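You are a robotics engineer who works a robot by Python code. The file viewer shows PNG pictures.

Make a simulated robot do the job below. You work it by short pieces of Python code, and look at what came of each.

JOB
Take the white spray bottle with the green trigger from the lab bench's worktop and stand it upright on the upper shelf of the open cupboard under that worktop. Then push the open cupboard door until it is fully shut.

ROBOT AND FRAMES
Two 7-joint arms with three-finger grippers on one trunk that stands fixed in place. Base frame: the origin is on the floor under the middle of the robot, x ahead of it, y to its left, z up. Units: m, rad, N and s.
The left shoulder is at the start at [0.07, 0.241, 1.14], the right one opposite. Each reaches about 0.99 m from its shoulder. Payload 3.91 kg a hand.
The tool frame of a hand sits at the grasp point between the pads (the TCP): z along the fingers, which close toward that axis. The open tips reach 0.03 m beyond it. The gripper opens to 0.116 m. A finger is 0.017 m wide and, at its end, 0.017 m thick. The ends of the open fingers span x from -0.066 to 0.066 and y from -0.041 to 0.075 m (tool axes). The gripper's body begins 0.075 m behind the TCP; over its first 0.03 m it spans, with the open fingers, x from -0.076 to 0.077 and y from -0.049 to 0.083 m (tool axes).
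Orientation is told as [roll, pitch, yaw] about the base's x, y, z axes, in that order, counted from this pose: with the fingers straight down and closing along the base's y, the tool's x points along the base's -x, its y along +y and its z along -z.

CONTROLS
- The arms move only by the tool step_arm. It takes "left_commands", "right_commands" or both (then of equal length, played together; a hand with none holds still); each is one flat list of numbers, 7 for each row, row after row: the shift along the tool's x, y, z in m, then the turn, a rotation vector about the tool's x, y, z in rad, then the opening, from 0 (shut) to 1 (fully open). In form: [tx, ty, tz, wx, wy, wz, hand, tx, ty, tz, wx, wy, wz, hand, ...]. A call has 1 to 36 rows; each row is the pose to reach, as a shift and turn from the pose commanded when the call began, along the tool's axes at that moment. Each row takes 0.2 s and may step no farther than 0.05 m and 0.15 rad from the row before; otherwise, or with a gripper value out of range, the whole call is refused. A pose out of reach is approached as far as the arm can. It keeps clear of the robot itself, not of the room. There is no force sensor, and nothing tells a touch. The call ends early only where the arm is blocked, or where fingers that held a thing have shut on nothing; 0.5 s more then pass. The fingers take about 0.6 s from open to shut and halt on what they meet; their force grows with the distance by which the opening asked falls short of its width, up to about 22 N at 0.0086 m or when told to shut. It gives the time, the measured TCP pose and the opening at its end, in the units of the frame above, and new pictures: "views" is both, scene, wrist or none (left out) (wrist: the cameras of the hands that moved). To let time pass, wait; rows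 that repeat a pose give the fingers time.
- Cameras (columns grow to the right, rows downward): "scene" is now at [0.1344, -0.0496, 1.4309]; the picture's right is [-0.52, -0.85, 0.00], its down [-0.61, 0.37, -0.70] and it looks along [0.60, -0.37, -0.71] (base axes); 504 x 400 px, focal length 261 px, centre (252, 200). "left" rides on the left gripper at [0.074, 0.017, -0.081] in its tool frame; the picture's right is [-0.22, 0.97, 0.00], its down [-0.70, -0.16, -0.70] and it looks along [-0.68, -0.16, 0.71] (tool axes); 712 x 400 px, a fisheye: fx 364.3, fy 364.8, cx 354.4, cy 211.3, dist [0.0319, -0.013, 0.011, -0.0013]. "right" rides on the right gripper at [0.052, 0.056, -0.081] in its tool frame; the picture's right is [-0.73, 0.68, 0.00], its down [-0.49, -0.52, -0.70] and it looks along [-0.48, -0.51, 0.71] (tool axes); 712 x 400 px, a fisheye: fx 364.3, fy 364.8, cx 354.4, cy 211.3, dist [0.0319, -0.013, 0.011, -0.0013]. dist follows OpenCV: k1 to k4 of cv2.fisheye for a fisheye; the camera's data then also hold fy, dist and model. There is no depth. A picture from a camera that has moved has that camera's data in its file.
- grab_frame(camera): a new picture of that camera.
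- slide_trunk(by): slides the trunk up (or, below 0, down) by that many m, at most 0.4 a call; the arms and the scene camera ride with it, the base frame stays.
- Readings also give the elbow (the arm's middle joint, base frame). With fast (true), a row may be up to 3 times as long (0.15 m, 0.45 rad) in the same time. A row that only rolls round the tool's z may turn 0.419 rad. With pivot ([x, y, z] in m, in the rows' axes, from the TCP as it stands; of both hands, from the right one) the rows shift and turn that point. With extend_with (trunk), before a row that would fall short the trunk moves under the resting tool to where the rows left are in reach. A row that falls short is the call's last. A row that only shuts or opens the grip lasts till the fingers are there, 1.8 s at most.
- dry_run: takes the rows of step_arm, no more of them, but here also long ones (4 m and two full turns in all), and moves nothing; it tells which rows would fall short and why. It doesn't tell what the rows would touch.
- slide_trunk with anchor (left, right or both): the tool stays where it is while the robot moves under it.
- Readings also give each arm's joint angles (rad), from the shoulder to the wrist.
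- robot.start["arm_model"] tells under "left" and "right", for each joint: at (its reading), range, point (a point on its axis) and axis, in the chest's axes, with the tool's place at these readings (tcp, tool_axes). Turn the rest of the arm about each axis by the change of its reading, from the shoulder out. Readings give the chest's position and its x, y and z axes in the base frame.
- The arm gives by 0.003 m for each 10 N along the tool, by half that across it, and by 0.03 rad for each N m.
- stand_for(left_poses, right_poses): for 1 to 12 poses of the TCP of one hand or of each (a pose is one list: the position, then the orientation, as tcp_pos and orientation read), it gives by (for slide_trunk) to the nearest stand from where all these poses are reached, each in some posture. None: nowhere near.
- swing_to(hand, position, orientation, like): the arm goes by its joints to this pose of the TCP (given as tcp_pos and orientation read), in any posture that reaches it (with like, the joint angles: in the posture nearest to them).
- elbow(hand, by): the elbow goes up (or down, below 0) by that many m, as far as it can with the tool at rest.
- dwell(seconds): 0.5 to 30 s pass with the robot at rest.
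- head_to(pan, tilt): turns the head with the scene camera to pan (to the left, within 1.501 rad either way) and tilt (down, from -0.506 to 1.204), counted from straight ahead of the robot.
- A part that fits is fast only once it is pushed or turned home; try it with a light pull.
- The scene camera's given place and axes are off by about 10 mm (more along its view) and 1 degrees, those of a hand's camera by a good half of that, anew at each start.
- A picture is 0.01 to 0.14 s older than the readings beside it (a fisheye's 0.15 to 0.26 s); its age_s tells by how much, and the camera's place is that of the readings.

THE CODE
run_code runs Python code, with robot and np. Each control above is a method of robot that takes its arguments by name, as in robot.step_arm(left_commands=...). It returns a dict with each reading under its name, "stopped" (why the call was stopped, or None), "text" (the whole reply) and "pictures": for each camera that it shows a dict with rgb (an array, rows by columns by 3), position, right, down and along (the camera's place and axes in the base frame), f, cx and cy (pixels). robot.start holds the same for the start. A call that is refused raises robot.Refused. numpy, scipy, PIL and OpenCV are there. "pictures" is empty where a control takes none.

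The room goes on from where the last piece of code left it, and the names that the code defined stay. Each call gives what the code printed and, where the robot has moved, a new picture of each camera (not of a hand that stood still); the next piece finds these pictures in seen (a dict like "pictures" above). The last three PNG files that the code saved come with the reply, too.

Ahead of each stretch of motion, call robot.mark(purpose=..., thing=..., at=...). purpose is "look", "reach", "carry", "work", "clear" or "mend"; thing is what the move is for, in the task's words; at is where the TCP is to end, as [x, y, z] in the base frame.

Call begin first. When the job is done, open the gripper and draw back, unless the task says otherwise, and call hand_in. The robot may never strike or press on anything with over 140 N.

Request:
begin()

```text
The code runs in /workdir/runs/start0.
clock: 0.0
left_tcp_pos: [0.6472, -0.0768, 0.9706]
left_orientation: [0.001, 0.0, -0.001]
left_width: 0.116
left_joint angles: [2.236, -0.148, 0.667, 1.239, -0.113, -1.314, 1.141]
left_elbow: [0.3708, 0.1669, 1.3406]
right_tcp_pos: [0.4554, -0.4691, 0.9686]
right_orientation: [0.001, 0.0, 0.0]
right_width: 0.1161
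right_joint angles: [2.443, -0.274, -0.86, 2.063, -2.571, 1.115, 1.597]
right_elbow: [0.3193, -0.1643, 1.4063]
trunk travel left (down, up): [-0.677, 0.163]
chest position: [0.0058, -0.001, 1.1393]
chest axes: [[1.0, 0.0, -0.0042], [0.0, 1.0, 0.0012], [0.0042, -0.0012, 1.0]]
head pan, tilt: [-0.55, 0.791]
at 0 s; pictures: scene, right, left
```

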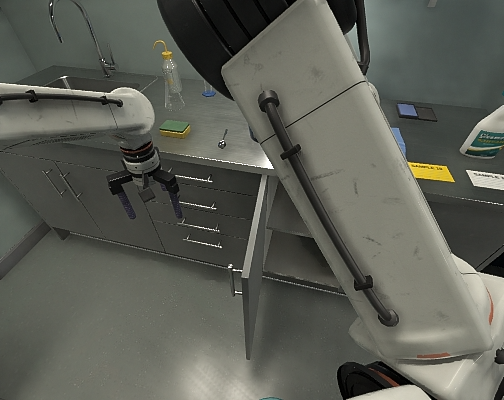

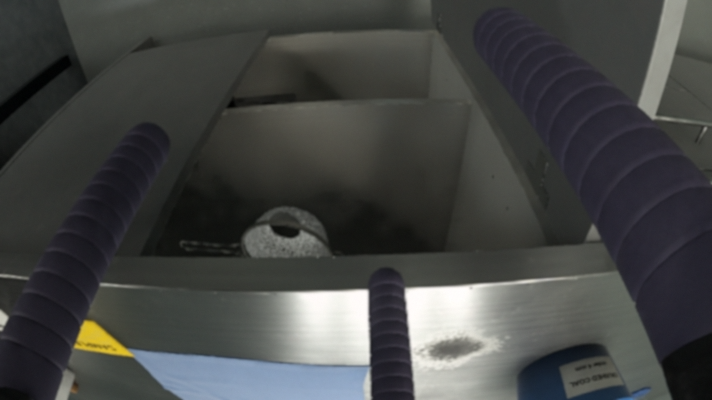

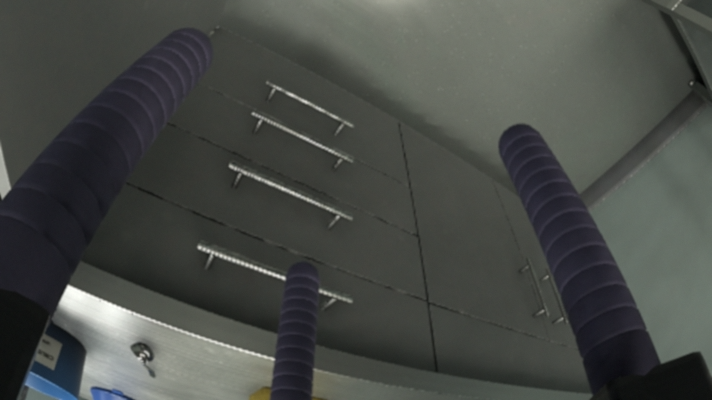

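```python
s=robot.start
for k,v in s.items():
    if k not in('pictures',): print(k,':',v)
for k,p in s['pictures'].items():
    print(k,{a:(b if a!='rgb' else b.shape) for a,b in p.items()})
from PIL import Image
def save(p,name,sc=2,crop=None):
    im=Image.fromarray(p['rgb'])
    if crop: im=im.crop(crop)
    im=im.resize((int(im.width*sc),int(im.height*sc)),Image.LANCZOS); im.save(name)
save(s['pictures']['scene'],'a.png',3)
save(s['pictures']['right'],'b.png',2)
print([m for m in dir(robot) if not m.startswith('_')])
```

```text
stopped : None
text : clock: 0.0
left_tcp_pos: [0.6472, -0.0768, 0.9706]
left_orientation: [0.001, 0.0, -0.001]
left_width: 0.116
left_joint angles: [2.236, -0.148, 0.667, 1.239, -0.113, -1.314, 1.141]
left_elbow: [0.3708, 0.1669, 1.3406]
right_tcp_pos: [0.4554, -0.4691, 0.9686]
right_orientation: [0.001, 0.0, 0.0]
right_width: 0.1161
right_joint angles: [2.443, -0.274, -0.86, 2.063, -2.571, 1.115, 1.597]
right_elbow: [0.3193, -0.1643, 1.4063]
trunk travel left (down, up): [-0.677, 0.163]
chest position: [0.0058, -0.001, 1.1393]
chest axes: [[1.0, 0.0, -0.0042], [0.0, 1.0, 0.0012], [0.0042, -0.0012, 1.0]]
head pan, tilt: [-0.55, 0.791]
clock : 0.0
left_tcp_pos : [0.6472, -0.0768, 0.9706]
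left_orientation : [0.001, 0.0, -0.001]
left_width : 0.116
left_joint angles : [2.236, -0.148, 0.667, 1.239, -0.113, -1.314, 1.141]
left_elbow : [0.3708, 0.1669, 1.3406]
right_tcp_pos : [0.4554, -0.4691, 0.9686]
right_orientation : [0.001, 0.0, 0.0]
right_width : 0.1161
right_joint angles : [2.443, -0.274, -0.86, 2.063, -2.571, 1.115, 1.597]
right_elbow : [0.3193, -0.1643, 1.4063]
trunk travel left (down, up) : [-0.677, 0.163]
chest position : [0.0058, -0.001, 1.1393]
chest axes : [[1.0, 0.0, -0.0042], [0.0, 1.0, 0.0012], [0.0042, -0.0012, 1.0]]
head pan, tilt : [-0.55, 0.791]
arm_model : {'left': {'at': [2.23612, -0.1487, 0.66706, 1.23831, -0.11432, -1.31336, 1.14075], 'range': [[-1.15192, 2.96706], [-0.40143, 2.56563], [-2.56563, 2.56563], [0.03491, 2.51327], [-2.86234, 2.86234], [-2.86234, 2.86234], [-3.00197, 3.00197]], 'point': [[0.0652, 0.1665, 0.0005], [0.0652, 0.2424, 0.0004], [0.1513, 0.226, 0.0685], [0.3657, 0.1679, 0.2057], [0.4657, 0.0916, 0.1775], [0.637, -0.0746, 0.0622], [0.6375, -0.0747, 0.0072]], 'axis': [[0.0, -1.0, 0.0012], [-0.6207, 0.001, 0.7841], [-0.7754, 0.1473, -0.614], [0.4752, 0.7765, -0.4138], [-0.6461, 0.6272, 0.435], [-0.7909, -0.3603, 0.4946], [-0.0078, 0.0016, 1.0]], 'slides': [False, False, False, False, False, False, False], 'tcp': [0.6388, -0.075, -0.1628], 'tool_axes': [[-1.0, -0.0001, -0.0078], [-0.0001, 1.0, -0.0016], [0.0078, -0.0016, -1.0]]}, 'right': {'at': [2.44416, -0.27471, -0.86045, 2.06228, -2.57157, 1.11596, 1.59663], 'range': [[-1.15192, 2.96706], [-0.40143, 2.56563], [-2.56563, 2.56563], [0.03491, 2.51327], [-2.86234, 2.86234], [-2.86234, 2.86234], [-3.00197, 3.00197]], 'point': [[0.0652, -0.1637, 0.0009], [0.0652, -0.2396, 0.0009], [0.1335, -0.2094, 0.0831], [0.3134, -0.1626, 0.2665], [0.3742, -0.2623, 0.2118], [0.4452, -0.467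, 0.059], [0.4456, -0.4671, 0.004]], 'axis': [[0.0, -1.0, 0.0012], [0.7692, -0.0008, -0.639], [0.615, 0.2722, 0.7401], [0.4701, 0.6269, -0.6213], [0.2679, -0.7721, -0.5763], [0.8697, 0.022, -0.4931], [0.0082, -0.0013, -1.0]], 'slides': [False, False, False, False, False, False, False], 'tcp': [0.447, -0.4673, -0.166], 'tool_axes': [[-1.0, -0.0004, -0.0082], [-0.0004, 1.0, -0.0013], [0.0082, -0.0013, -1.0]]}}
scene {'position': array([ 0.1344, -0.0496,  1.4309]), 'right': array([-0.5219, -0.853 ,  0.0012]), 'down': array([-0.6089,  0.3716, -0.7009]), 'along': array([ 0.5974, -0.3665, -0.7133]), 'f': 261.1, 'cx': 252.0, 'cy': 200.0, 'age_s': 0.129, 'rgb': (400, 504, 3)}
right {'position': array([ 0.405 , -0.4126,  1.0493]), 'right': array([7.321e-01, 6.812e-01, 5.000e-04]), 'down': array([ 0.4874, -0.5244,  0.6982]), 'along': array([ 0.4758, -0.5109, -0.7158]), 'f': 364.3, 'cx': 354.4, 'cy': 211.3, 'fy': 364.8, 'dist': array([ 0.0319, -0.013 ,  0.011 , -0.0013]), 'model': 'fisheye', 'age_s': 0.171, 'rgb': (400, 712, 3)}
left {'position': array([ 0.5728, -0.0597,  1.0519]), 'right': array([2.238e-01, 9.747e-01, 8.000e-04]), 'down': array([ 0.6967, -0.1605,  0.6992]), 'along': array([ 0.6816, -0.156 , -0.7149]), 'f': 364.3, 'cx': 354.4, 'cy': 211.3, 'fy': 364.8, 'dist': array([ 0.0319, -0.013 ,  0.011 , -0.0013]), 'model': 'fisheye', 'age_s': 0.209, 'rgb': (400, 712, 3)}
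['Refused', 'start']
at 0 s; pictures: a.png, b.png
```

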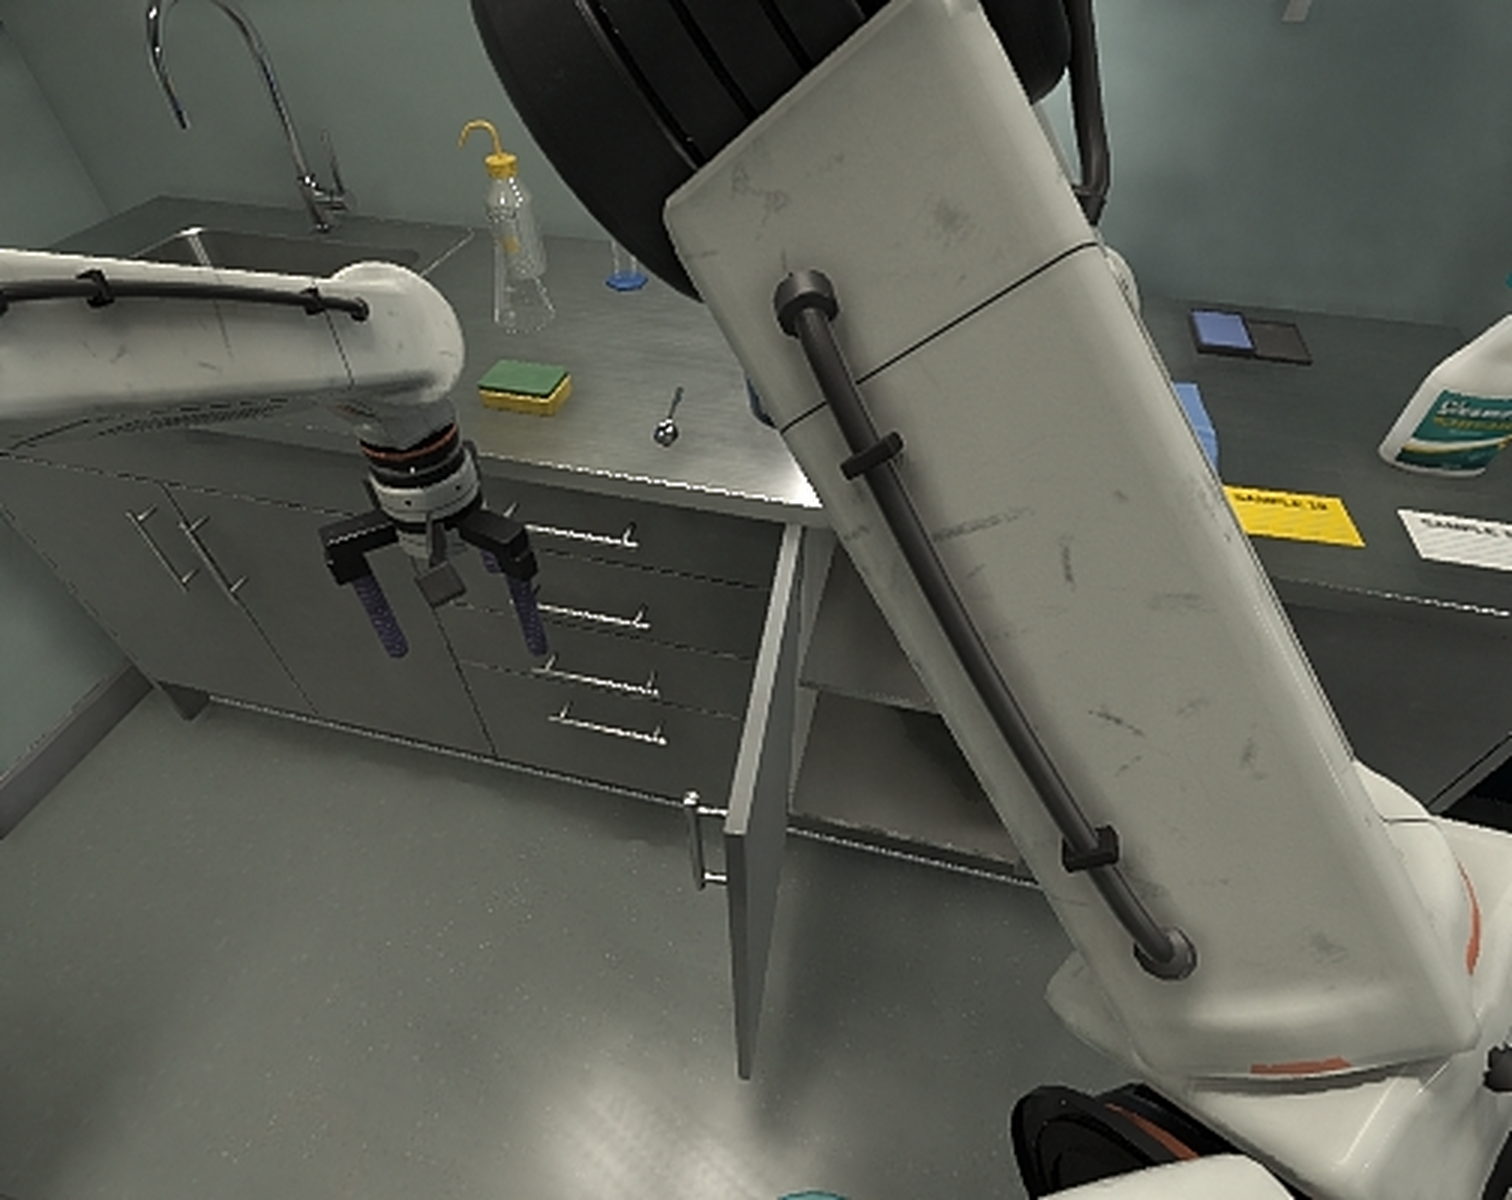

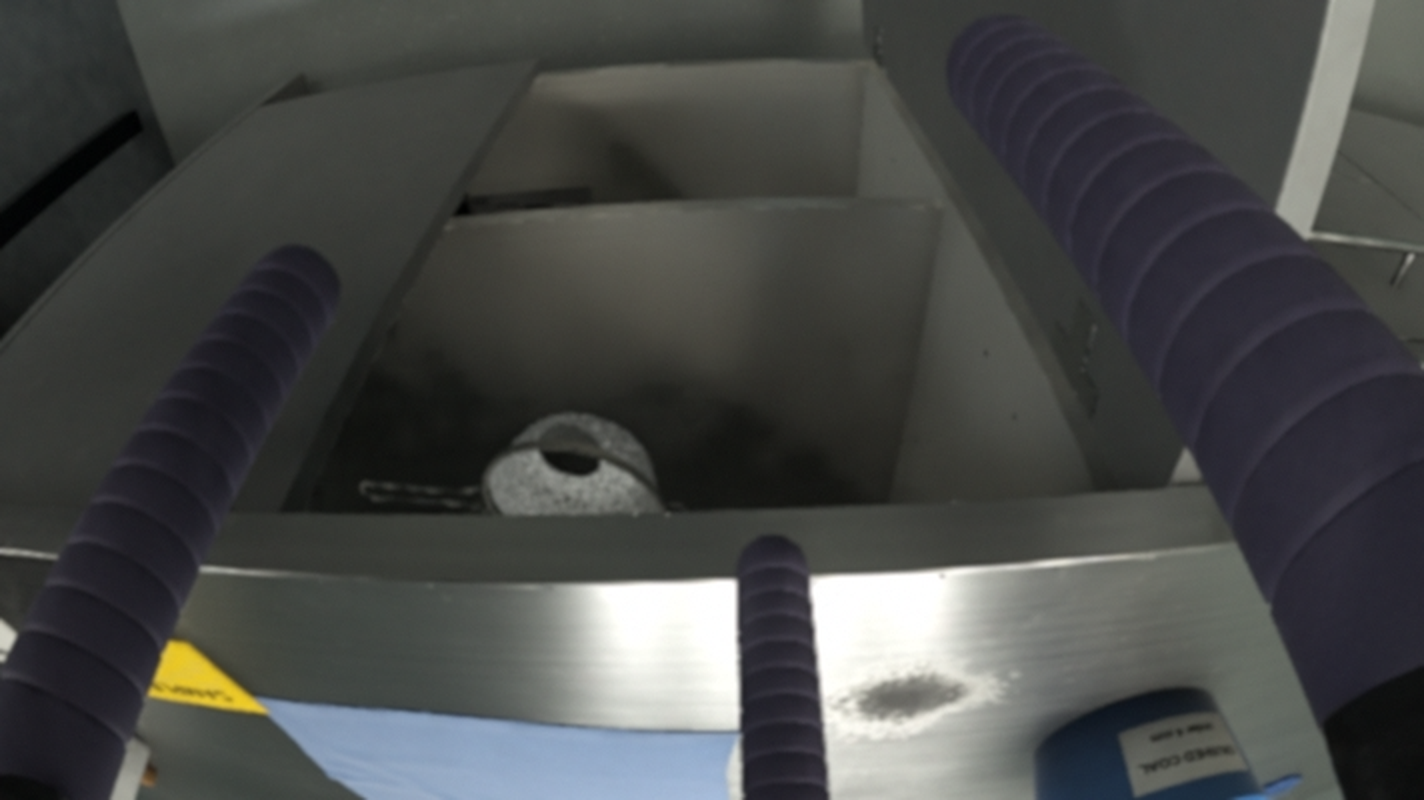

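```python
import cv2
from scipy.spatial.transform import Rotation as Rot
np.set_printoptions(precision=4,suppress=True)
P0=dict(s['pictures'])
def ray(p,u,v):
    if p.get('model')=='fisheye':
        K=np.array([[p['f'],0,p['cx']],[0,p['fy'],p['cy']],[0,0,1]])
        x,y=cv2.fisheye.undistortPoints(np.array([[[u,v]]],float),K,np.array(p['dist'],float))[0,0]
    else:
        x=(u-p['cx'])/p['f'];y=(v-p['cy'])/p['f']
    d=x*np.array(p['right'])+y*np.array(p['down'])+np.array(p['along'])
    return np.array(p['position']),d/np.linalg.norm(d)
def onz(p,u,v,z):
    o,d=ray(p,u,v); return o+d*(z-o[2])/d[2]
def proj(p,X):
    X=np.atleast_2d(X)-np.array(p['position'])
    c=np.stack([X@p['right'],X@p['down'],X@p['along']],1)
    if p.get('model')=='fisheye':
        r=np.hypot(c[:,0],c[:,1]);th=np.arctan2(r,c[:,2]);k=p['dist']
        td=th*(1+k[0]*th**2+k[1]*th**4+k[2]*th**6+k[3]*th**8)
        return np.stack([p['cx']+p['f']*td*c[:,0]/r,p['cy']+p['fy']*td*c[:,1]/r],1)
    return np.stack([p['cx']+p['f']*c[:,0]/c[:,2],p['cy']+p['f']*c[:,1]/c[:,2]],1)
def tri(*obs):
    A=np.zeros((3,3));b=np.zeros(3);R=[]
    for p,u,v in obs:
        o,d=ray(p,u,v);M=np.eye(3)-np.outer(d,d);A+=M;b+=M@o;R.append((o,M))
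    X=np.linalg.solve(A,b)
    return X,[round(float(np.linalg.norm(M@(X-o))),4) for o,M in R]
robot.mark(purpose="look",thing="white spray bottle",at=s['right_tcp_pos'])
r=robot.head_to(pan=-1.25,tilt=0.6)
print(r['text'])
P1=r['pictures']['scene']
save(P1,'a.png',3)
```

```text
clock: 1.5
left_tcp_pos: [0.6467, -0.0768, 0.9705]
left_orientation: [0.003, 0.002, -0.001]
left_width: 0.116
left_joint angles: [2.236, -0.15, 0.667, 1.237, -0.113, -1.316, 1.141]
left_elbow: [0.3715, 0.1647, 1.3425]
right_tcp_pos: [0.455, -0.4691, 0.9689]
right_orientation: [0.001, 0.002, 0.0]
right_width: 0.1161
right_joint angles: [2.445, -0.274, -0.86, 2.061, -2.574, 1.119, 1.597]
right_elbow: [0.3193, -0.1643, 1.4063]
trunk travel left (down, up): [-0.677, 0.163]
chest position: [0.0056, -0.001, 1.1393]
chest axes: [[1.0, 0.0, -0.0042], [0.0, 1.0, 0.0012], [0.0042, -0.0012, 1.0]]
head pan, tilt: [-1.25, 0.599]
at 1 s; pictures: scene, a.png
```

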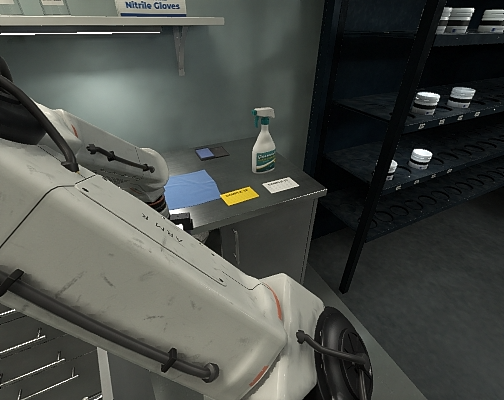

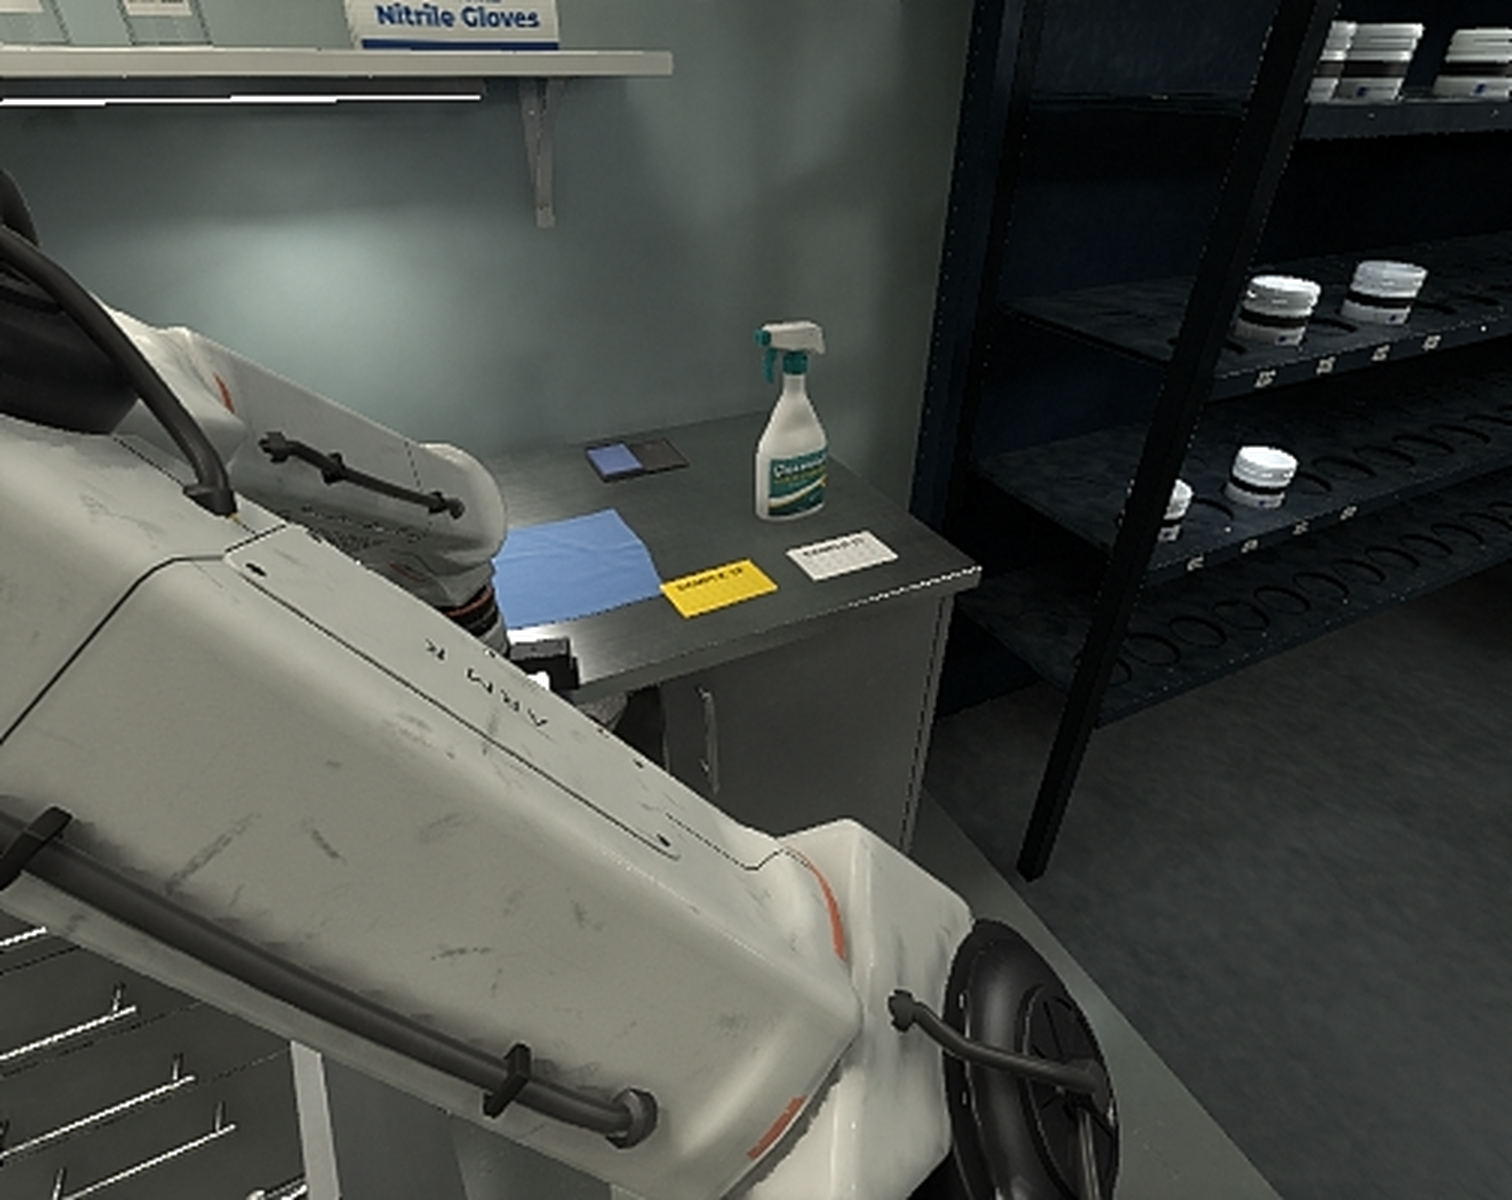

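```python
S0,R0,L0=P0['scene'],P0['right'],P0['left']
print(P1['position'],S0['position'])
def T(name,*o):
    X,e=tri(*[(p,(u+.5)/sc-.5,(v+.5)/sc-.5) for p,u,v,sc in o]);print(name,X,e);return X
T('yl FL',(P1,689,617,3),(R0,188,642,2))
T('yl BL',(P1,661,585,3),(R0,268,712,2))
T('spoon',(S0,665,432,3),(L0,142,352,1))
T('h1',(S0,637,545,3),(L0,198,247,1))
T('h2',(S0,648,626,3),(L0,230,166,1))
T('h3',(S0,660,693,3),(L0,252,114,1))
T('h4',(S0,665,742,3),(L0,266,83,1))
T('h4l',(S0,550,716,3),(L0,353,126,1))
T('doortop',(S0,795,525,3),(R0,1297,228,2))
T('shelf',(S0,803,685,3),(R0,940,207,2))
T('bottom',(S0,790,812,3),(R0,868,63,2))
save(S0,'a.png',6,(200,150,360,380))
save(P1,'b.png',8,(220,95,340,215))
save(L0,'c.png',2)
```

```text
[ 0.0879 -0.0975  1.4494] [ 0.1344 -0.0496  1.4309]
yl FL [ 0.4039 -0.7889  0.9128] [0.0059, 0.0059]
yl BL [ 0.4607 -0.8351  0.9159] [0.005, 0.005]
spoon [ 0.8608 -0.3675  0.9154] [0.0011, 0.0011]
h1 [ 0.8256 -0.3007  0.7987] [0.0029, 0.0029]
h2 [ 0.8304 -0.3023  0.645 ] [0.001, 0.001]
h3 [ 0.8336 -0.3066  0.4883] [0.0004, 0.0004]
h4 [ 0.8266 -0.3011  0.3725] [0.0001, 0.0001]
h4l [ 0.9732 -0.1581  0.3689] [0.0041, 0.0041]
doortop [ 0.5661 -0.3652  0.9462] [0.0305, 0.0305]
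shelf [ 0.7081 -0.4765  0.5397] [0.0058, 0.0058]
bottom [ 0.7035 -0.4637  0.1925] [0.0042, 0.0042]
at 1 s; pictures: a.png, b.png, c.png
```

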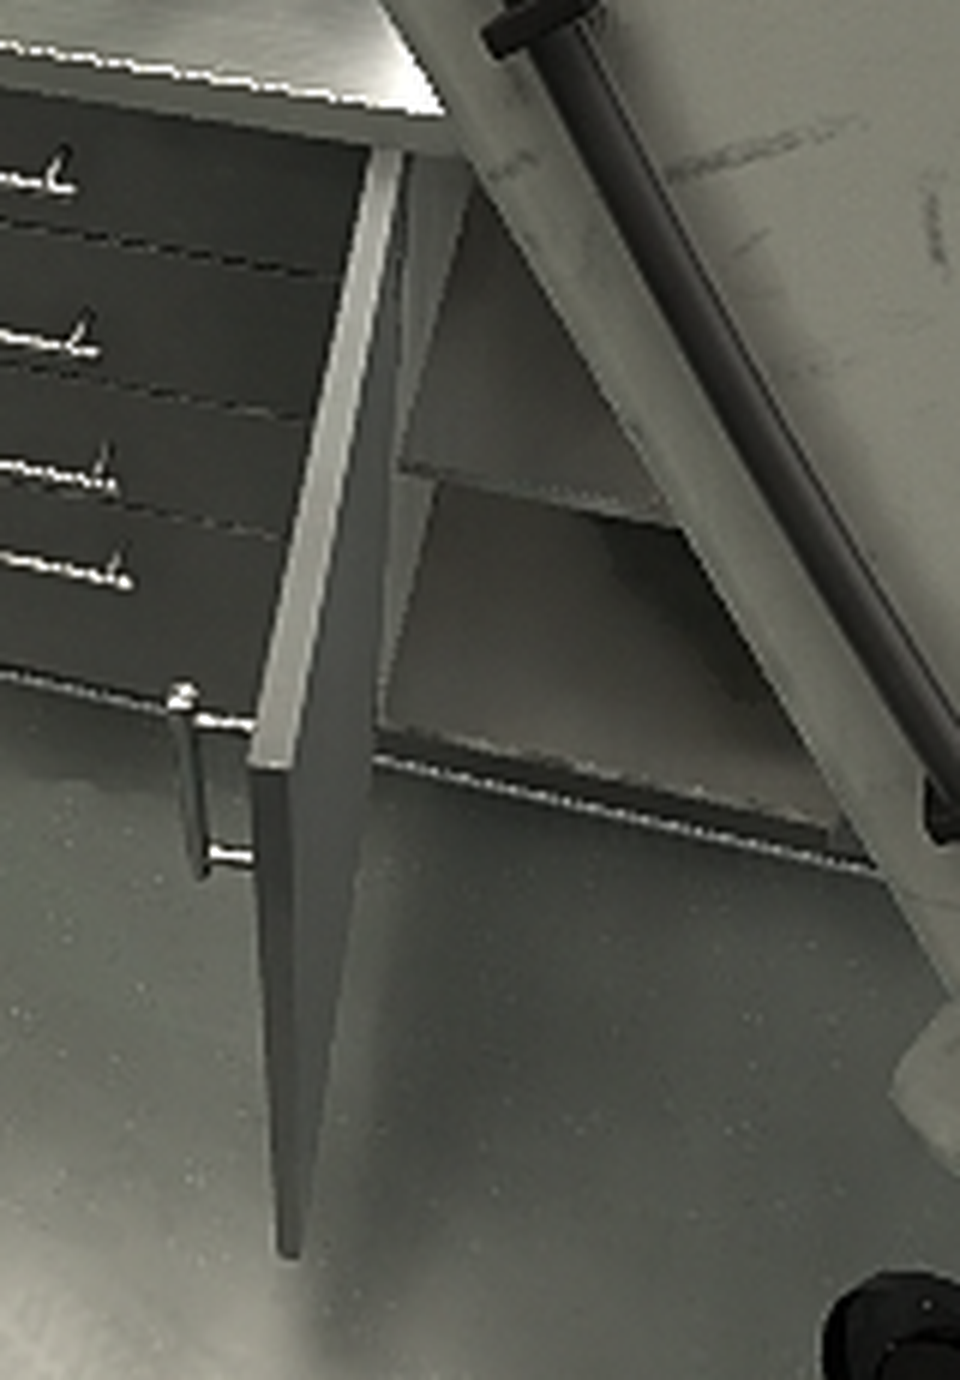

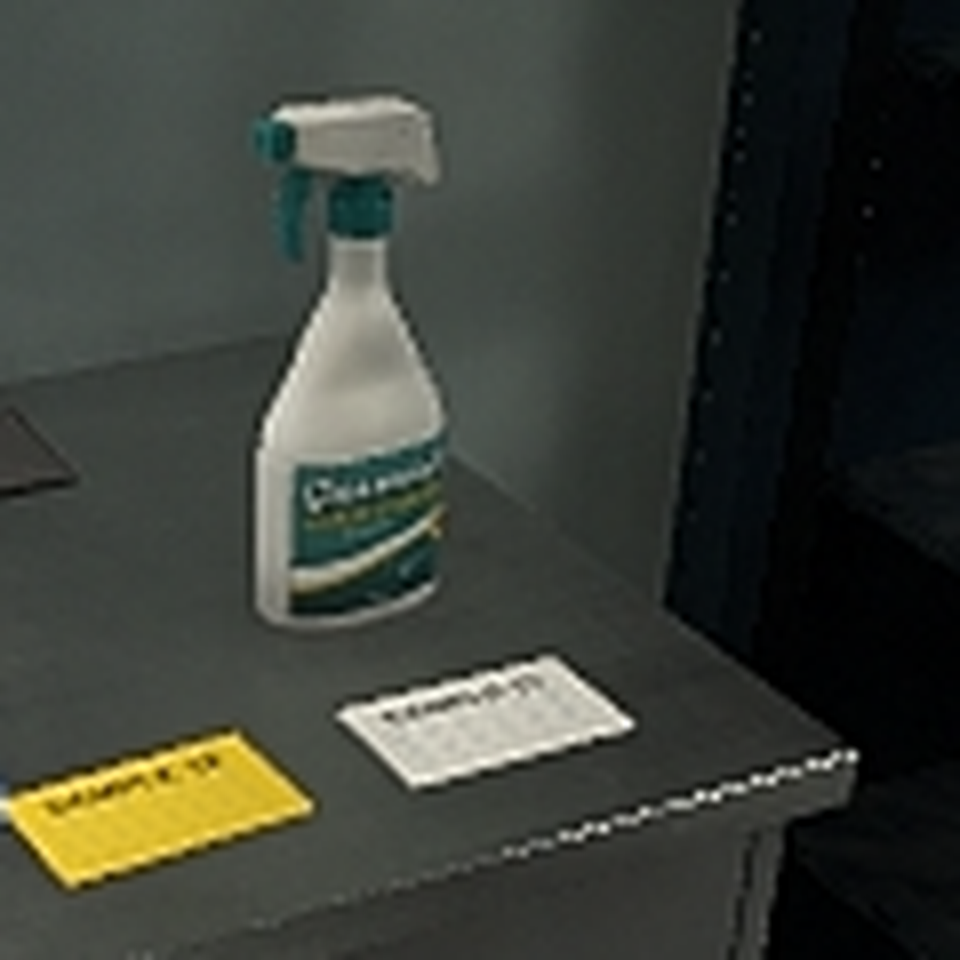

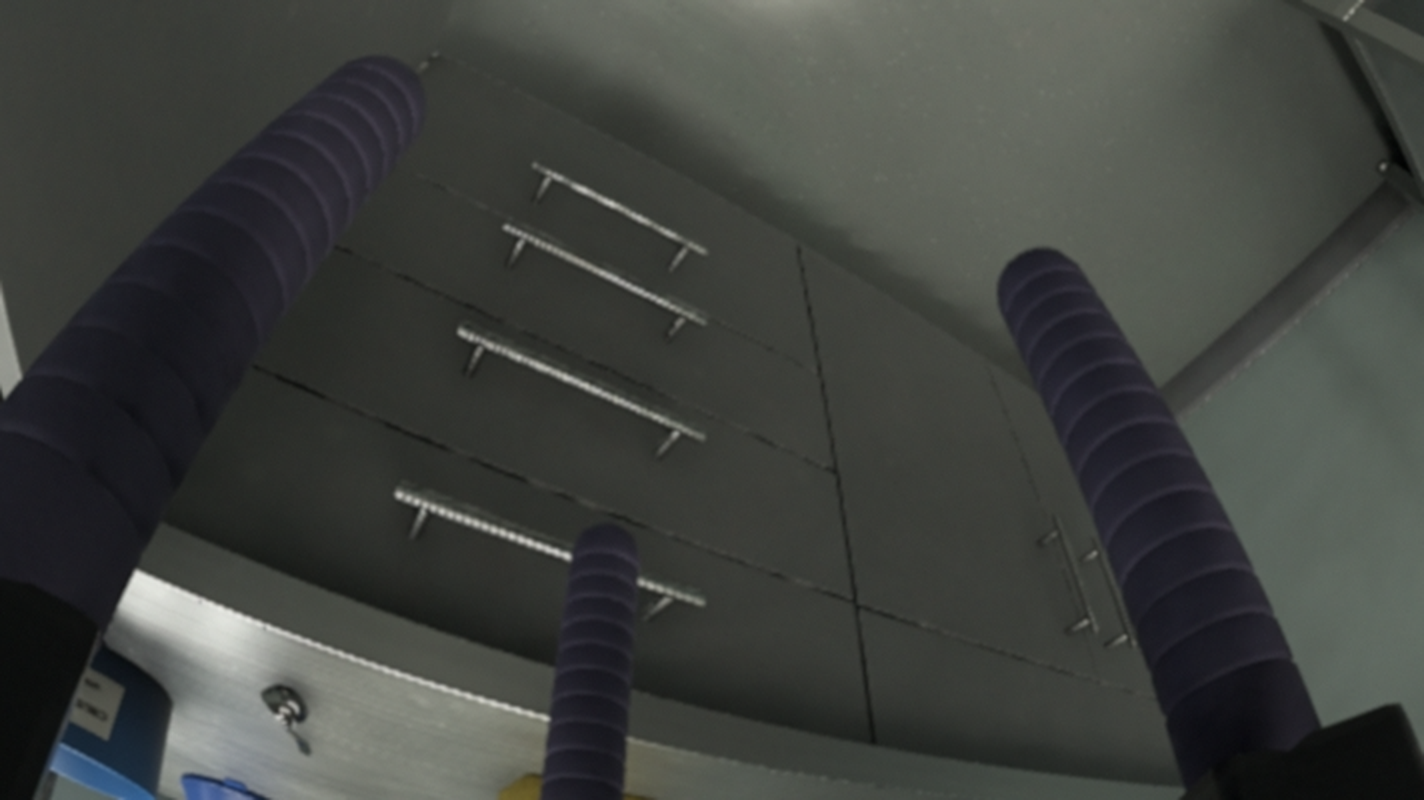

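```python
def Z(name,p,u,v,sc,z,off=(0,0)):
    X=onz(p,off[0]+(u+.5)/sc-.5,off[1]+(v+.5)/sc-.5,z);print(name,X);return X
zt=0.91
E=[Z('edge S0',S0,0,44,6,zt,(200,150)),Z('edge S0',S0,440,112,6,zt,(200,150)),Z('edge S0',S0,200,430,3,zt),
Z('edge P1',P1,858,752,8,zt,(220,95)),Z('edge P1',P1,160,955,8,zt,(220,95)),Z('edge P1',P1,590,682,3,zt),
Z('edge R',R0,210,569,2,zt),Z('edge R',R0,660,584,2,zt),Z('edge R',R0,1220,545,2,zt),Z('edge R',R0,10,551,2,zt),
Z('edge L',L0,140,573,2,zt),Z('edge L',L0,540,717,2,zt),Z('edge L',L0,800,772,2,zt)]
for u,v in[(256,608),(285,627),(340,631),(400,620),(436,598)]:
    Z('bottle base',P1,u,v,8,zt,(220,95))
for u,v in[(1380,452),(1395,468),(1440,476),(1480,475)]:
    Z('bottle base S0',S0,u,v,3,zt)
Z('door top free',S0,270,765,6,0.87,(200,150));Z('door top hinge',S0,388,150,6,0.87,(200,150))
Z('door bot free',S0,288,1258,6,0.17,(200,150));
Z('back',P1,0,390,8,zt,(220,95));Z('back',P1,290,335,8,zt,(220,95));Z('side',P1,660,605,8,zt,(220,95))
```

```text
edge S0 [ 0.8337 -0.2731  0.91  ]
edge S0 [ 0.6567 -0.4478  0.91  ]
edge S0 [1.1569 0.0979 0.91  ]
edge P1 [ 0.0818 -1.0117  0.91  ]
edge P1 [ 0.3473 -0.7507  0.91  ]
edge P1 [ 0.4531 -0.6434  0.91  ]
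edge R [ 0.4037 -0.7142  0.91  ]
edge R [ 0.5382 -0.5808  0.91  ]
edge R [ 0.6917 -0.4236  0.91  ]
edge R [ 0.299  -0.8205  0.91  ]
edge L [ 0.7431 -0.3666  0.91  ]
edge L [ 0.8908 -0.2203  0.91  ]
edge L [ 1.0033 -0.103   0.91  ]
bottle base [ 0.4071 -1.058   0.91  ]
bottle base [ 0.3855 -1.0425  0.91  ]
bottle base [ 0.3562 -1.0478  0.91  ]
bottle base [ 0.329 -1.07   0.91 ]
bottle base [ 0.3169 -1.1009  0.91  ]
bottle base S0 [ 0.4026 -1.0532  0.91  ]
bottle base S0 [ 0.3764 -1.0367  0.91  ]
bottle base S0 [ 0.3422 -1.0643  0.91  ]
bottle base S0 [ 0.32   -1.1042  0.91  ]
door top free [ 0.398  -0.1913  0.87  ]
door top hinge [ 0.6841 -0.4346  0.87  ]
door bot free [ 0.394  -0.1882  0.17  ]
back [ 0.6657 -1.2941  0.91  ]
back [ 0.5134 -1.4522  0.91  ]
side [ 0.1986 -1.1325  0.91  ]
at 1 s; pictures: none, as the robot has not moved
```

```python
q2=np.sqrt(.5)
EA=np.array([q2,q2,0]);ED=np.array([q2,-q2,0]);EZ=np.array([0,0,1.])
def B(X): X=np.asarray(X);return np.array([X@EA,X@ED,X[2]])
def W(a,d,z): return a*EA+d*ED+z*EZ
def onplane(p,u,v,n,c):
    o,d=ray(p,u,v);return o+d*(c-o@n)/(d@n)
def D(name,p,u,v,sc,dd,off=(0,0)):
    X=onplane(p,off[0]+(u+.5)/sc-.5,off[1]+(v+.5)/sc-.5,ED,dd);print(name,B(X));return X
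for n,u,v in[('top',350,100),('nozzle',252,138),('head back',438,175),('trig tip',295,260),('collar TL',328,185),('collar TR',392,185),('collar BL',328,232),('collar BR',392,232),('neck L',331,275),('neck R',386,275),('sh L',258,440),('sh R',446,410),('base L',256,605),('base R',436,585)]:
    D(n,P1,u,v,8,1.02,(220,95))
print()
for n,u,v in[('shelf L',940,207),('shelf mid',700,208),('shelf R',447,228),('bot L',868,63),('bot R',540,72)]:
    D(n,R0,u,v,2,0.835)
for n,u,v in[('rdoor edge bot',535,62),('rdoor edge top',283,510),('wt under edge',660,515),('wt under edge',1150,490)]:
    D(n,R0,u,v,2,0.81 if 'door' in n else 0.79)
for n,u,v,z in[('sieve front',570,413,.54),('sieve rim L',482,485,.6),('sieve rim R',662,505,.6),('sieve handle',362,488,.6)]:
    print(n,B(onz(R0,u/2,v/2,z)))
AM=s['arm_model']
def fk(hand,q,st):
    m=AM[hand];R=np.eye(3);t=np.zeros(3);pts=[]
    for i in range(7):
        p=np.array(m['point'][i]);ax=np.array(m['axis'][i]);ax=ax/np.linalg.norm(ax)
        pts.append(R@p+t)
        Ri=Rot.from_rotvec(ax*(q[i]-m['at'][i])).as_matrix()
        t=t+R@(p-Ri@p);R=R@Ri
    C=np.array(st['chest axes']).T;c=np.array(st['chest position'])
    return c+C@(R@np.array(m['tcp'])+t),C@R@np.array(m['tool_axes']).T,np.array([c+C@p for p in pts])
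RD=np.diag([-1.,1,-1])
def o2R(o): return Rot.from_euler('xyz',o).as_matrix()@RD
def R2o(R): return Rot.from_matrix(R@RD.T).as_euler('xyz')
print(fk('right',r['right_joint angles'],r))
```

```text
top [-0.5013  1.02    1.1793]
nozzle [-0.4494  1.02    1.1679]
head back [-0.5523  1.02    1.1372]
trig tip [-0.473   1.02    1.1063]
collar TL [-0.4905  1.02    1.1405]
collar TR [-0.5262  1.02    1.1357]
collar BL [-0.4911  1.02    1.1175]
collar BR [-0.5273  1.02    1.1123]
neck L [-0.4933  1.02    1.0956]
neck R [-0.5248  1.02    1.0908]
sh L [-0.4531  1.02    1.0158]
sh R [-0.5648  1.02    1.0114]
base L [-0.4523  1.02    0.9213]
base R [-0.5648  1.02    0.9075]

shelf L [0.1637 0.835  0.554 ]
shelf mid [-0.0214  0.835   0.5537]
shelf R [-0.2198  0.835   0.5597]
bot L [0.179  0.835  0.1664]
bot R [-0.2248  0.835   0.1537]
rdoor edge bot [-0.219   0.81    0.1948]
rdoor edge top [-0.2119  0.81    0.8618]
wt under edge [-0.0313  0.79    0.8802]
wt under edge [0.1692 0.79   0.8783]
sieve front [-0.1578  1.0566  0.54  ]
sieve rim L [-0.2446  1.0927  0.6   ]
sieve rim R [-0.0705  1.1263  0.6   ]
sieve handle [-0.3794  1.0965  0.6   ]
(array([ 0.4521, -0.4677,  0.9712]), array([[-1.    , -0.0006,  0.0036],
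       [-0.0006,  1.    ,  0.0021],
       [-0.0036,  0.0021, -1.    ]]), array([[ 0.0708, -0.1647,  1.1397],
       [ 0.0708, -0.2406,  1.1396],
       [ 0.1394, -0.2106,  1.2217],
       [ 0.3199, -0.1642,  1.4045],
       [ 0.3807, -0.2637,  1.3495],
       [ 0.4514, -0.4682,  1.1962],
       [ 0.4515, -0.4681,  1.1412]]))
at 1 s; pictures: none, as the robot has not moved
```

```python
for (a,b,z) in[((295,467),(446,432),1.012),((287,617),(436,585),0.917)]:
    A=Z('',P1,*a,8,z,(220,95));Bb=Z('',P1,*b,8,z,(220,95));d=Bb-A;print(B(A),B(Bb),np.degrees(np.arctan2(d[1],d[0])),np.linalg.norm(d))
def RH(az,pit,roll=0):
    az,pit,roll=np.radians([az,pit,roll])
    z=np.array([np.cos(az)*np.cos(pit),np.sin(az)*np.cos(pit),-np.sin(pit)])
    y=np.cross(z,EZ);y/=np.linalg.norm(y);x=np.cross(y,z)
    return np.stack([x,y,z],1)@Rot.from_rotvec([0,0,roll]).as_matrix()
BC=W(-0.508,1.02,0.99);print(BC)
for az in(-75,-90,-100,-110,-115,-120,-125,-130):
    for pit in(0,10,20):
        try: o=robot.stand_for(right_poses=[list(map(float,[*BC,*R2o(RH(az,pit))]))]);print(az,pit,o['text'][:200])
        except Exception as e: print(az,pit,e)
save(S0,'a.png',10,(440,80,504,200))
```

```text
[ 0.3755 -1.0243  1.012 ]
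 [ 0.3145 -1.0911  1.012 ]
[-0.4588  0.9898  1.012 ] [-0.5492  0.9939  1.012 ] -132.43397995819242 0.09046739165607968
 [ 0.384  -1.0412  0.917 ]
 [ 0.3177 -1.1027  0.917 ]
[-0.4647  1.0078  0.917 ] [-0.555   1.0044  0.917 ] -137.163813541482 0.0903835247671573
[ 0.362  -1.0805  0.99  ]
solution.py:74: UserWarning: Gimbal lock detected. Setting third angle to zero since it is not possible to uniquely determine all angles.
-75 0 by: -0.1
-75 10 by: -0.1
-75 20 by: 0.0
-90 0 by: -0.1
-90 10 by: -0.1
-90 20 by: 0.0
-100 0 by: -0.1
-100 10 by: -0.1
-100 20 by: 0.0
-110 0 by: None
-110 10 by: None
-110 20 by: None
-115 0 by: None
-115 10 by: None
-115 20 by: None
-120 0 by: None
-120 10 by: None
-120 20 by: None
-125 0 by: None
-125 10 by: None
-125 20 by: None
-130 0 by: None
-130 10 by: None
-130 20 by: None
at 1 s; pictures: scene, a.png
```

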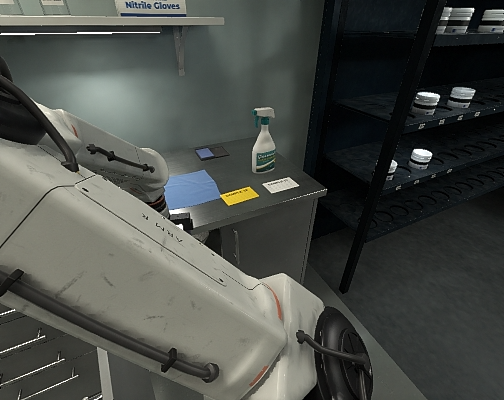

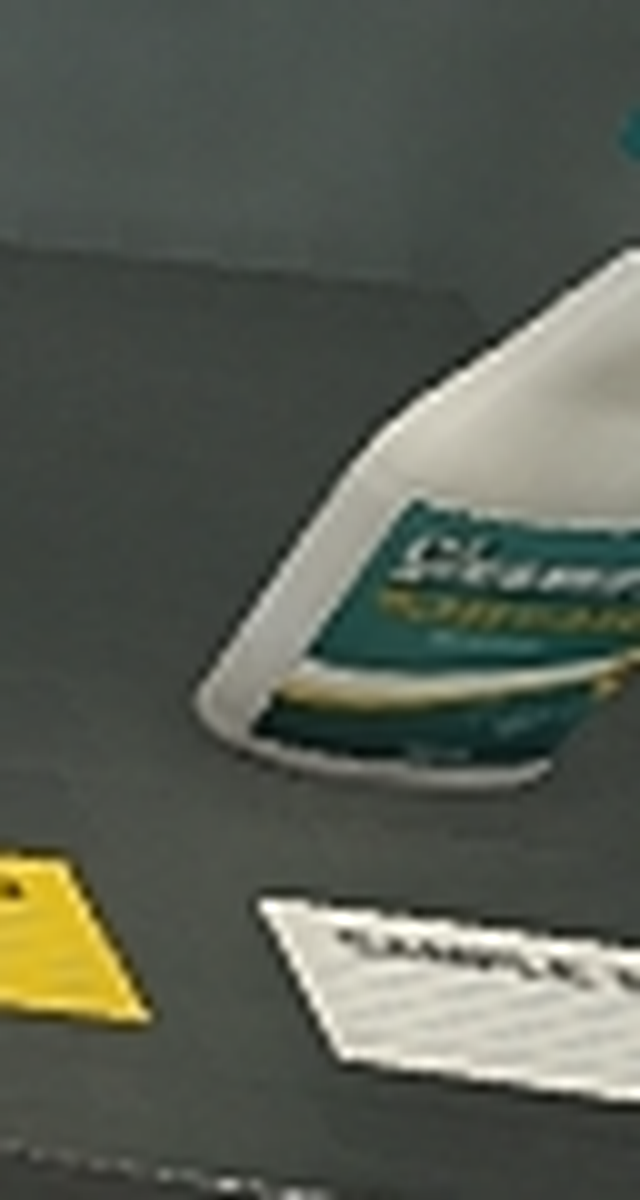

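```python
import warnings;warnings.filterwarnings('ignore')
from scipy.spatial.transform import RotationSpline,Slerp
from scipy.interpolate import PchipInterpolator,CubicSpline
CMD={h:(np.array(s[h+'_tcp_pos']),RD.copy(),1.0) for h in('left','right')}
def rows_of(h,poses):
    p0,R0_,_=CMD[h];out=[]
    for p,R,g in poses:
        out+=[*(R0_.T@(np.array(p)-p0)),*Rot.from_matrix(R0_.T@R).as_rotvec(),g]
    return [float(x) for x in out]
def path(h,wps,v=0.035,w=0.11,start=None,n=None,ease=True):
    pts=[start or CMD[h]]+list(wps)
    P=np.array([p[0] for p in pts]);Rs=Rot.from_matrix([p[1] for p in pts]);G=np.array([p[2] for p in pts],float)
    L=[max(np.linalg.norm(P[i+1]-P[i])/v,(Rs[i].inv()*Rs[i+1]).magnitude()/w,.3) for i in range(len(P)-1)]
    t=np.r_[0,np.cumsum(L)]
    fp=PchipInterpolator(t,P);fr=Slerp(t,Rs)
    N=n or int(np.ceil(t[-1]))+(2 if ease else 0)
    wt=np.ones(N)
    if ease and N>=4: wt[0]=wt[-1]=.35;wt[1]=wt[-2]=.7
    tt=np.clip(np.cumsum(wt)/wt.sum()*t[-1],0,t[-1])
    return [(fp(x),fr(x).as_matrix(),float(np.interp(x,t,G))) for x in tt]
def dry(h,poses): return robot.dry_run(**{h+'_commands':rows_of(h,poses)})
def go(h,poses,views='both',**k):
    global st
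    st=robot.step_arm(**{h+'_commands':rows_of(h,poses)},views=views,**k)
    CMD[h]=poses[-1]
    e=np.array(st[h+'_tcp_pos'])-CMD[h][0];er=Rot.from_matrix(o2R(st[h+'_orientation'])@CMD[h][1].T).as_rotvec()
    print(st['text']);print('stopped',st['stopped'],'err',e,er)
    return st
print(proj(R0,[BC,W(-0.508,1.02,0.91)])*2)
for az in(-105,-110,-113,-116,-119):
    R=RH(az,12);G=W(-0.508,1.02,0.997)
    ps=path('right',[(W(-0.17,0.79,1.06),Slerp([0,1],Rot.from_matrix([RD,R]))(.55).as_matrix(),1),(G-0.14*R[:,2],R,1),(G,R,1)])
    o=dry('right',ps);print(az,len(ps),o['text'])
```

```text
[[ 64.0935 804.681 ]
 [ 97.7316 714.4568]]
-105 23 right hand would fall short: row 5, 6, 7, 8, 9 (row 5: the arm would meet the robot's body; short by 0.015 m and 0.07 rad; another posture of the arm reaches the last pose; with extend_with the robot looks for a place from which the rows are in reach)
-110 23 every row is in reach
-113 23 every row is in reach
-116 23 every row is in reach
-119 23 right hand would fall short: row 23 (row 23: the arm is stretched; short by 0.004 m and 0.0 rad; the last pose is in reach with the trunk moved by -0.05 m; with extend_with the robot looks for a place from which the rows are in reach)
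at 1 s; pictures: scene
```

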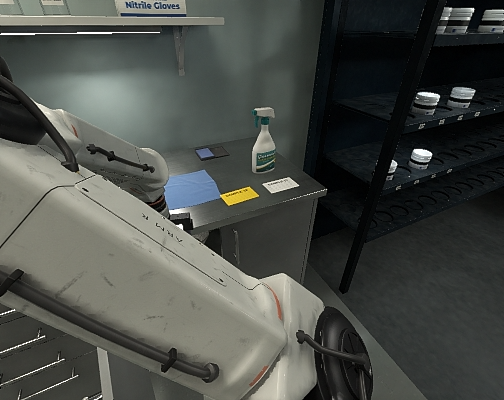

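```python
from scipy.optimize import least_squares
st=r
def stz(dz,base=None):
    b=base or st
    return {'chest axes':b['chest axes'],'chest position':list(np.array(b['chest position'])+[0,0,dz])}
def swivel(pts):
    S,E_,Wr=pts[1],pts[3],pts[5];n=(Wr-S)/np.linalg.norm(Wr-S)
    u=EZ-n*(EZ@n);u/=np.linalg.norm(u);v=np.cross(n,u);e=E_-S
    return np.arctan2(e@v,e@u)
def ik(h,p,R,sw,S,q0=None,tries=12):
    lo,hi=np.array(AM[h]['range']).T;sols=[];rng=np.random.default_rng(0)
    def f(q):
        a,b,c=fk(h,q,S);d=(swivel(c)-sw+np.pi)%(2*np.pi)-np.pi
        return np.r_[(a-p)*5,Rot.from_matrix(b@R.T).as_rotvec(),d*.3]
    for i in range(tries):
        x0=np.clip(q0,lo+1e-3,hi-1e-3) if (q0 is not None and i==0) else rng.uniform(lo,hi)
        o=least_squares(f,x0,bounds=(lo,hi),max_nfev=40)
        if o.cost<1e-6 and not any(np.abs(o.x-x).max()<.05 for x in sols): sols.append(o.x)
    return sols
qs=np.array(st['right_joint angles']);print(qs,np.degrees(swivel(fk('right',qs,st)[2])))
RG=RH(-116,12);G=W(-0.508,1.02,0.997)
for nm,p,R,dz in[('pre',G-0.14*RG[:,2],RG,0),('place',W(0,0.93,0.637),RH(-45,12),-0.4),('preplace',W(-0.02,0.70,0.66),RH(-45,12),-0.3)]:
    for sw in(0,45,90,135,180):
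        for q in ik('right',p,R,np.radians(sw),stz(dz),qs,8): print(nm,sw,q.round(2),B(fk('right',q,stz(dz))[2][3]).round(2))
```

```text
[ 2.445 -0.274 -0.86   2.061 -2.574  1.119  1.597] -38.795798040294905
pre 0 [ 2.2   0.75 -0.47  1.06  1.14  1.32  1.78] [-0.15  0.57  1.27]
pre 0 [ 2.2   0.75 -0.46  1.06 -1.26 -1.32 -0.62] [-0.15  0.57  1.27]
pre 45 [2.32 1.15 0.12 1.06 0.31 1.78 1.46] [-0.26  0.55  1.22]
pre 45 [ 2.32  1.14  0.12  1.06 -1.73 -1.78 -0.58] [-0.26  0.55  1.22]
pre 90 [ 1.1   1.39  1.98  1.06 -0.51  2.04  0.99] [-0.31  0.54  1.11]
pre 90 [ 1.1   1.39  1.98  1.06 -2.28 -2.04 -0.78] [-0.31  0.54  1.11]
pre 180 [ 0.72  0.65 -2.54  1.06 -1.66  1.55  0.6 ] [-0.14  0.54  0.94]
place 0 [ 2.5   0.35 -0.43  1.86 -2.56 -0.96  0.08] [-0.06  0.48  1.  ]
place 0 [ 2.5   0.35 -0.43  1.86  0.07  0.96  2.71] [-0.06  0.48  1.  ]
place 45 [ 2.7   0.97 -0.09  1.86 -2.53 -1.19 -0.59] [-0.25  0.52  0.91]
place 45 [ 2.7   0.97 -0.09  1.86 -0.04  1.19  1.9 ] [-0.25  0.52  0.91]
place 90 [ 0.78  1.48  2.27  1.86 -2.65 -1.34 -1.21] [-0.34  0.52  0.71]
place 90 [ 0.78  1.48  2.27  1.86 -0.27  1.34  1.17] [-0.34  0.52  0.71]
preplace 0 [ 2.47  0.27 -0.32  2.48 -2.26 -1.69  0.54] [-0.02  0.47  1.1 ]
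preplace 0 [ 2.47  0.27 -0.32  2.48 -0.15  1.69  2.65] [-0.02  0.47  1.1 ]
preplace 45 [ 2.74  1.   -0.28  2.48 -2.41 -1.93 -0.06] [-0.27  0.52  1.01]
preplace 90 [ 2.16  1.78  0.56  2.48 -0.81  1.88  1.13] [-0.4   0.45  0.78]
preplace 90 [ 2.16  1.78  0.56  2.48 -2.75 -1.88 -0.81] [-0.4   0.45  0.78]
preplace 135 [ 2.72  2.5   0.27  2.48 -0.88  1.57  0.58] [-0.35  0.32  0.56]
at 1 s; pictures: none, as the robot has not moved
```

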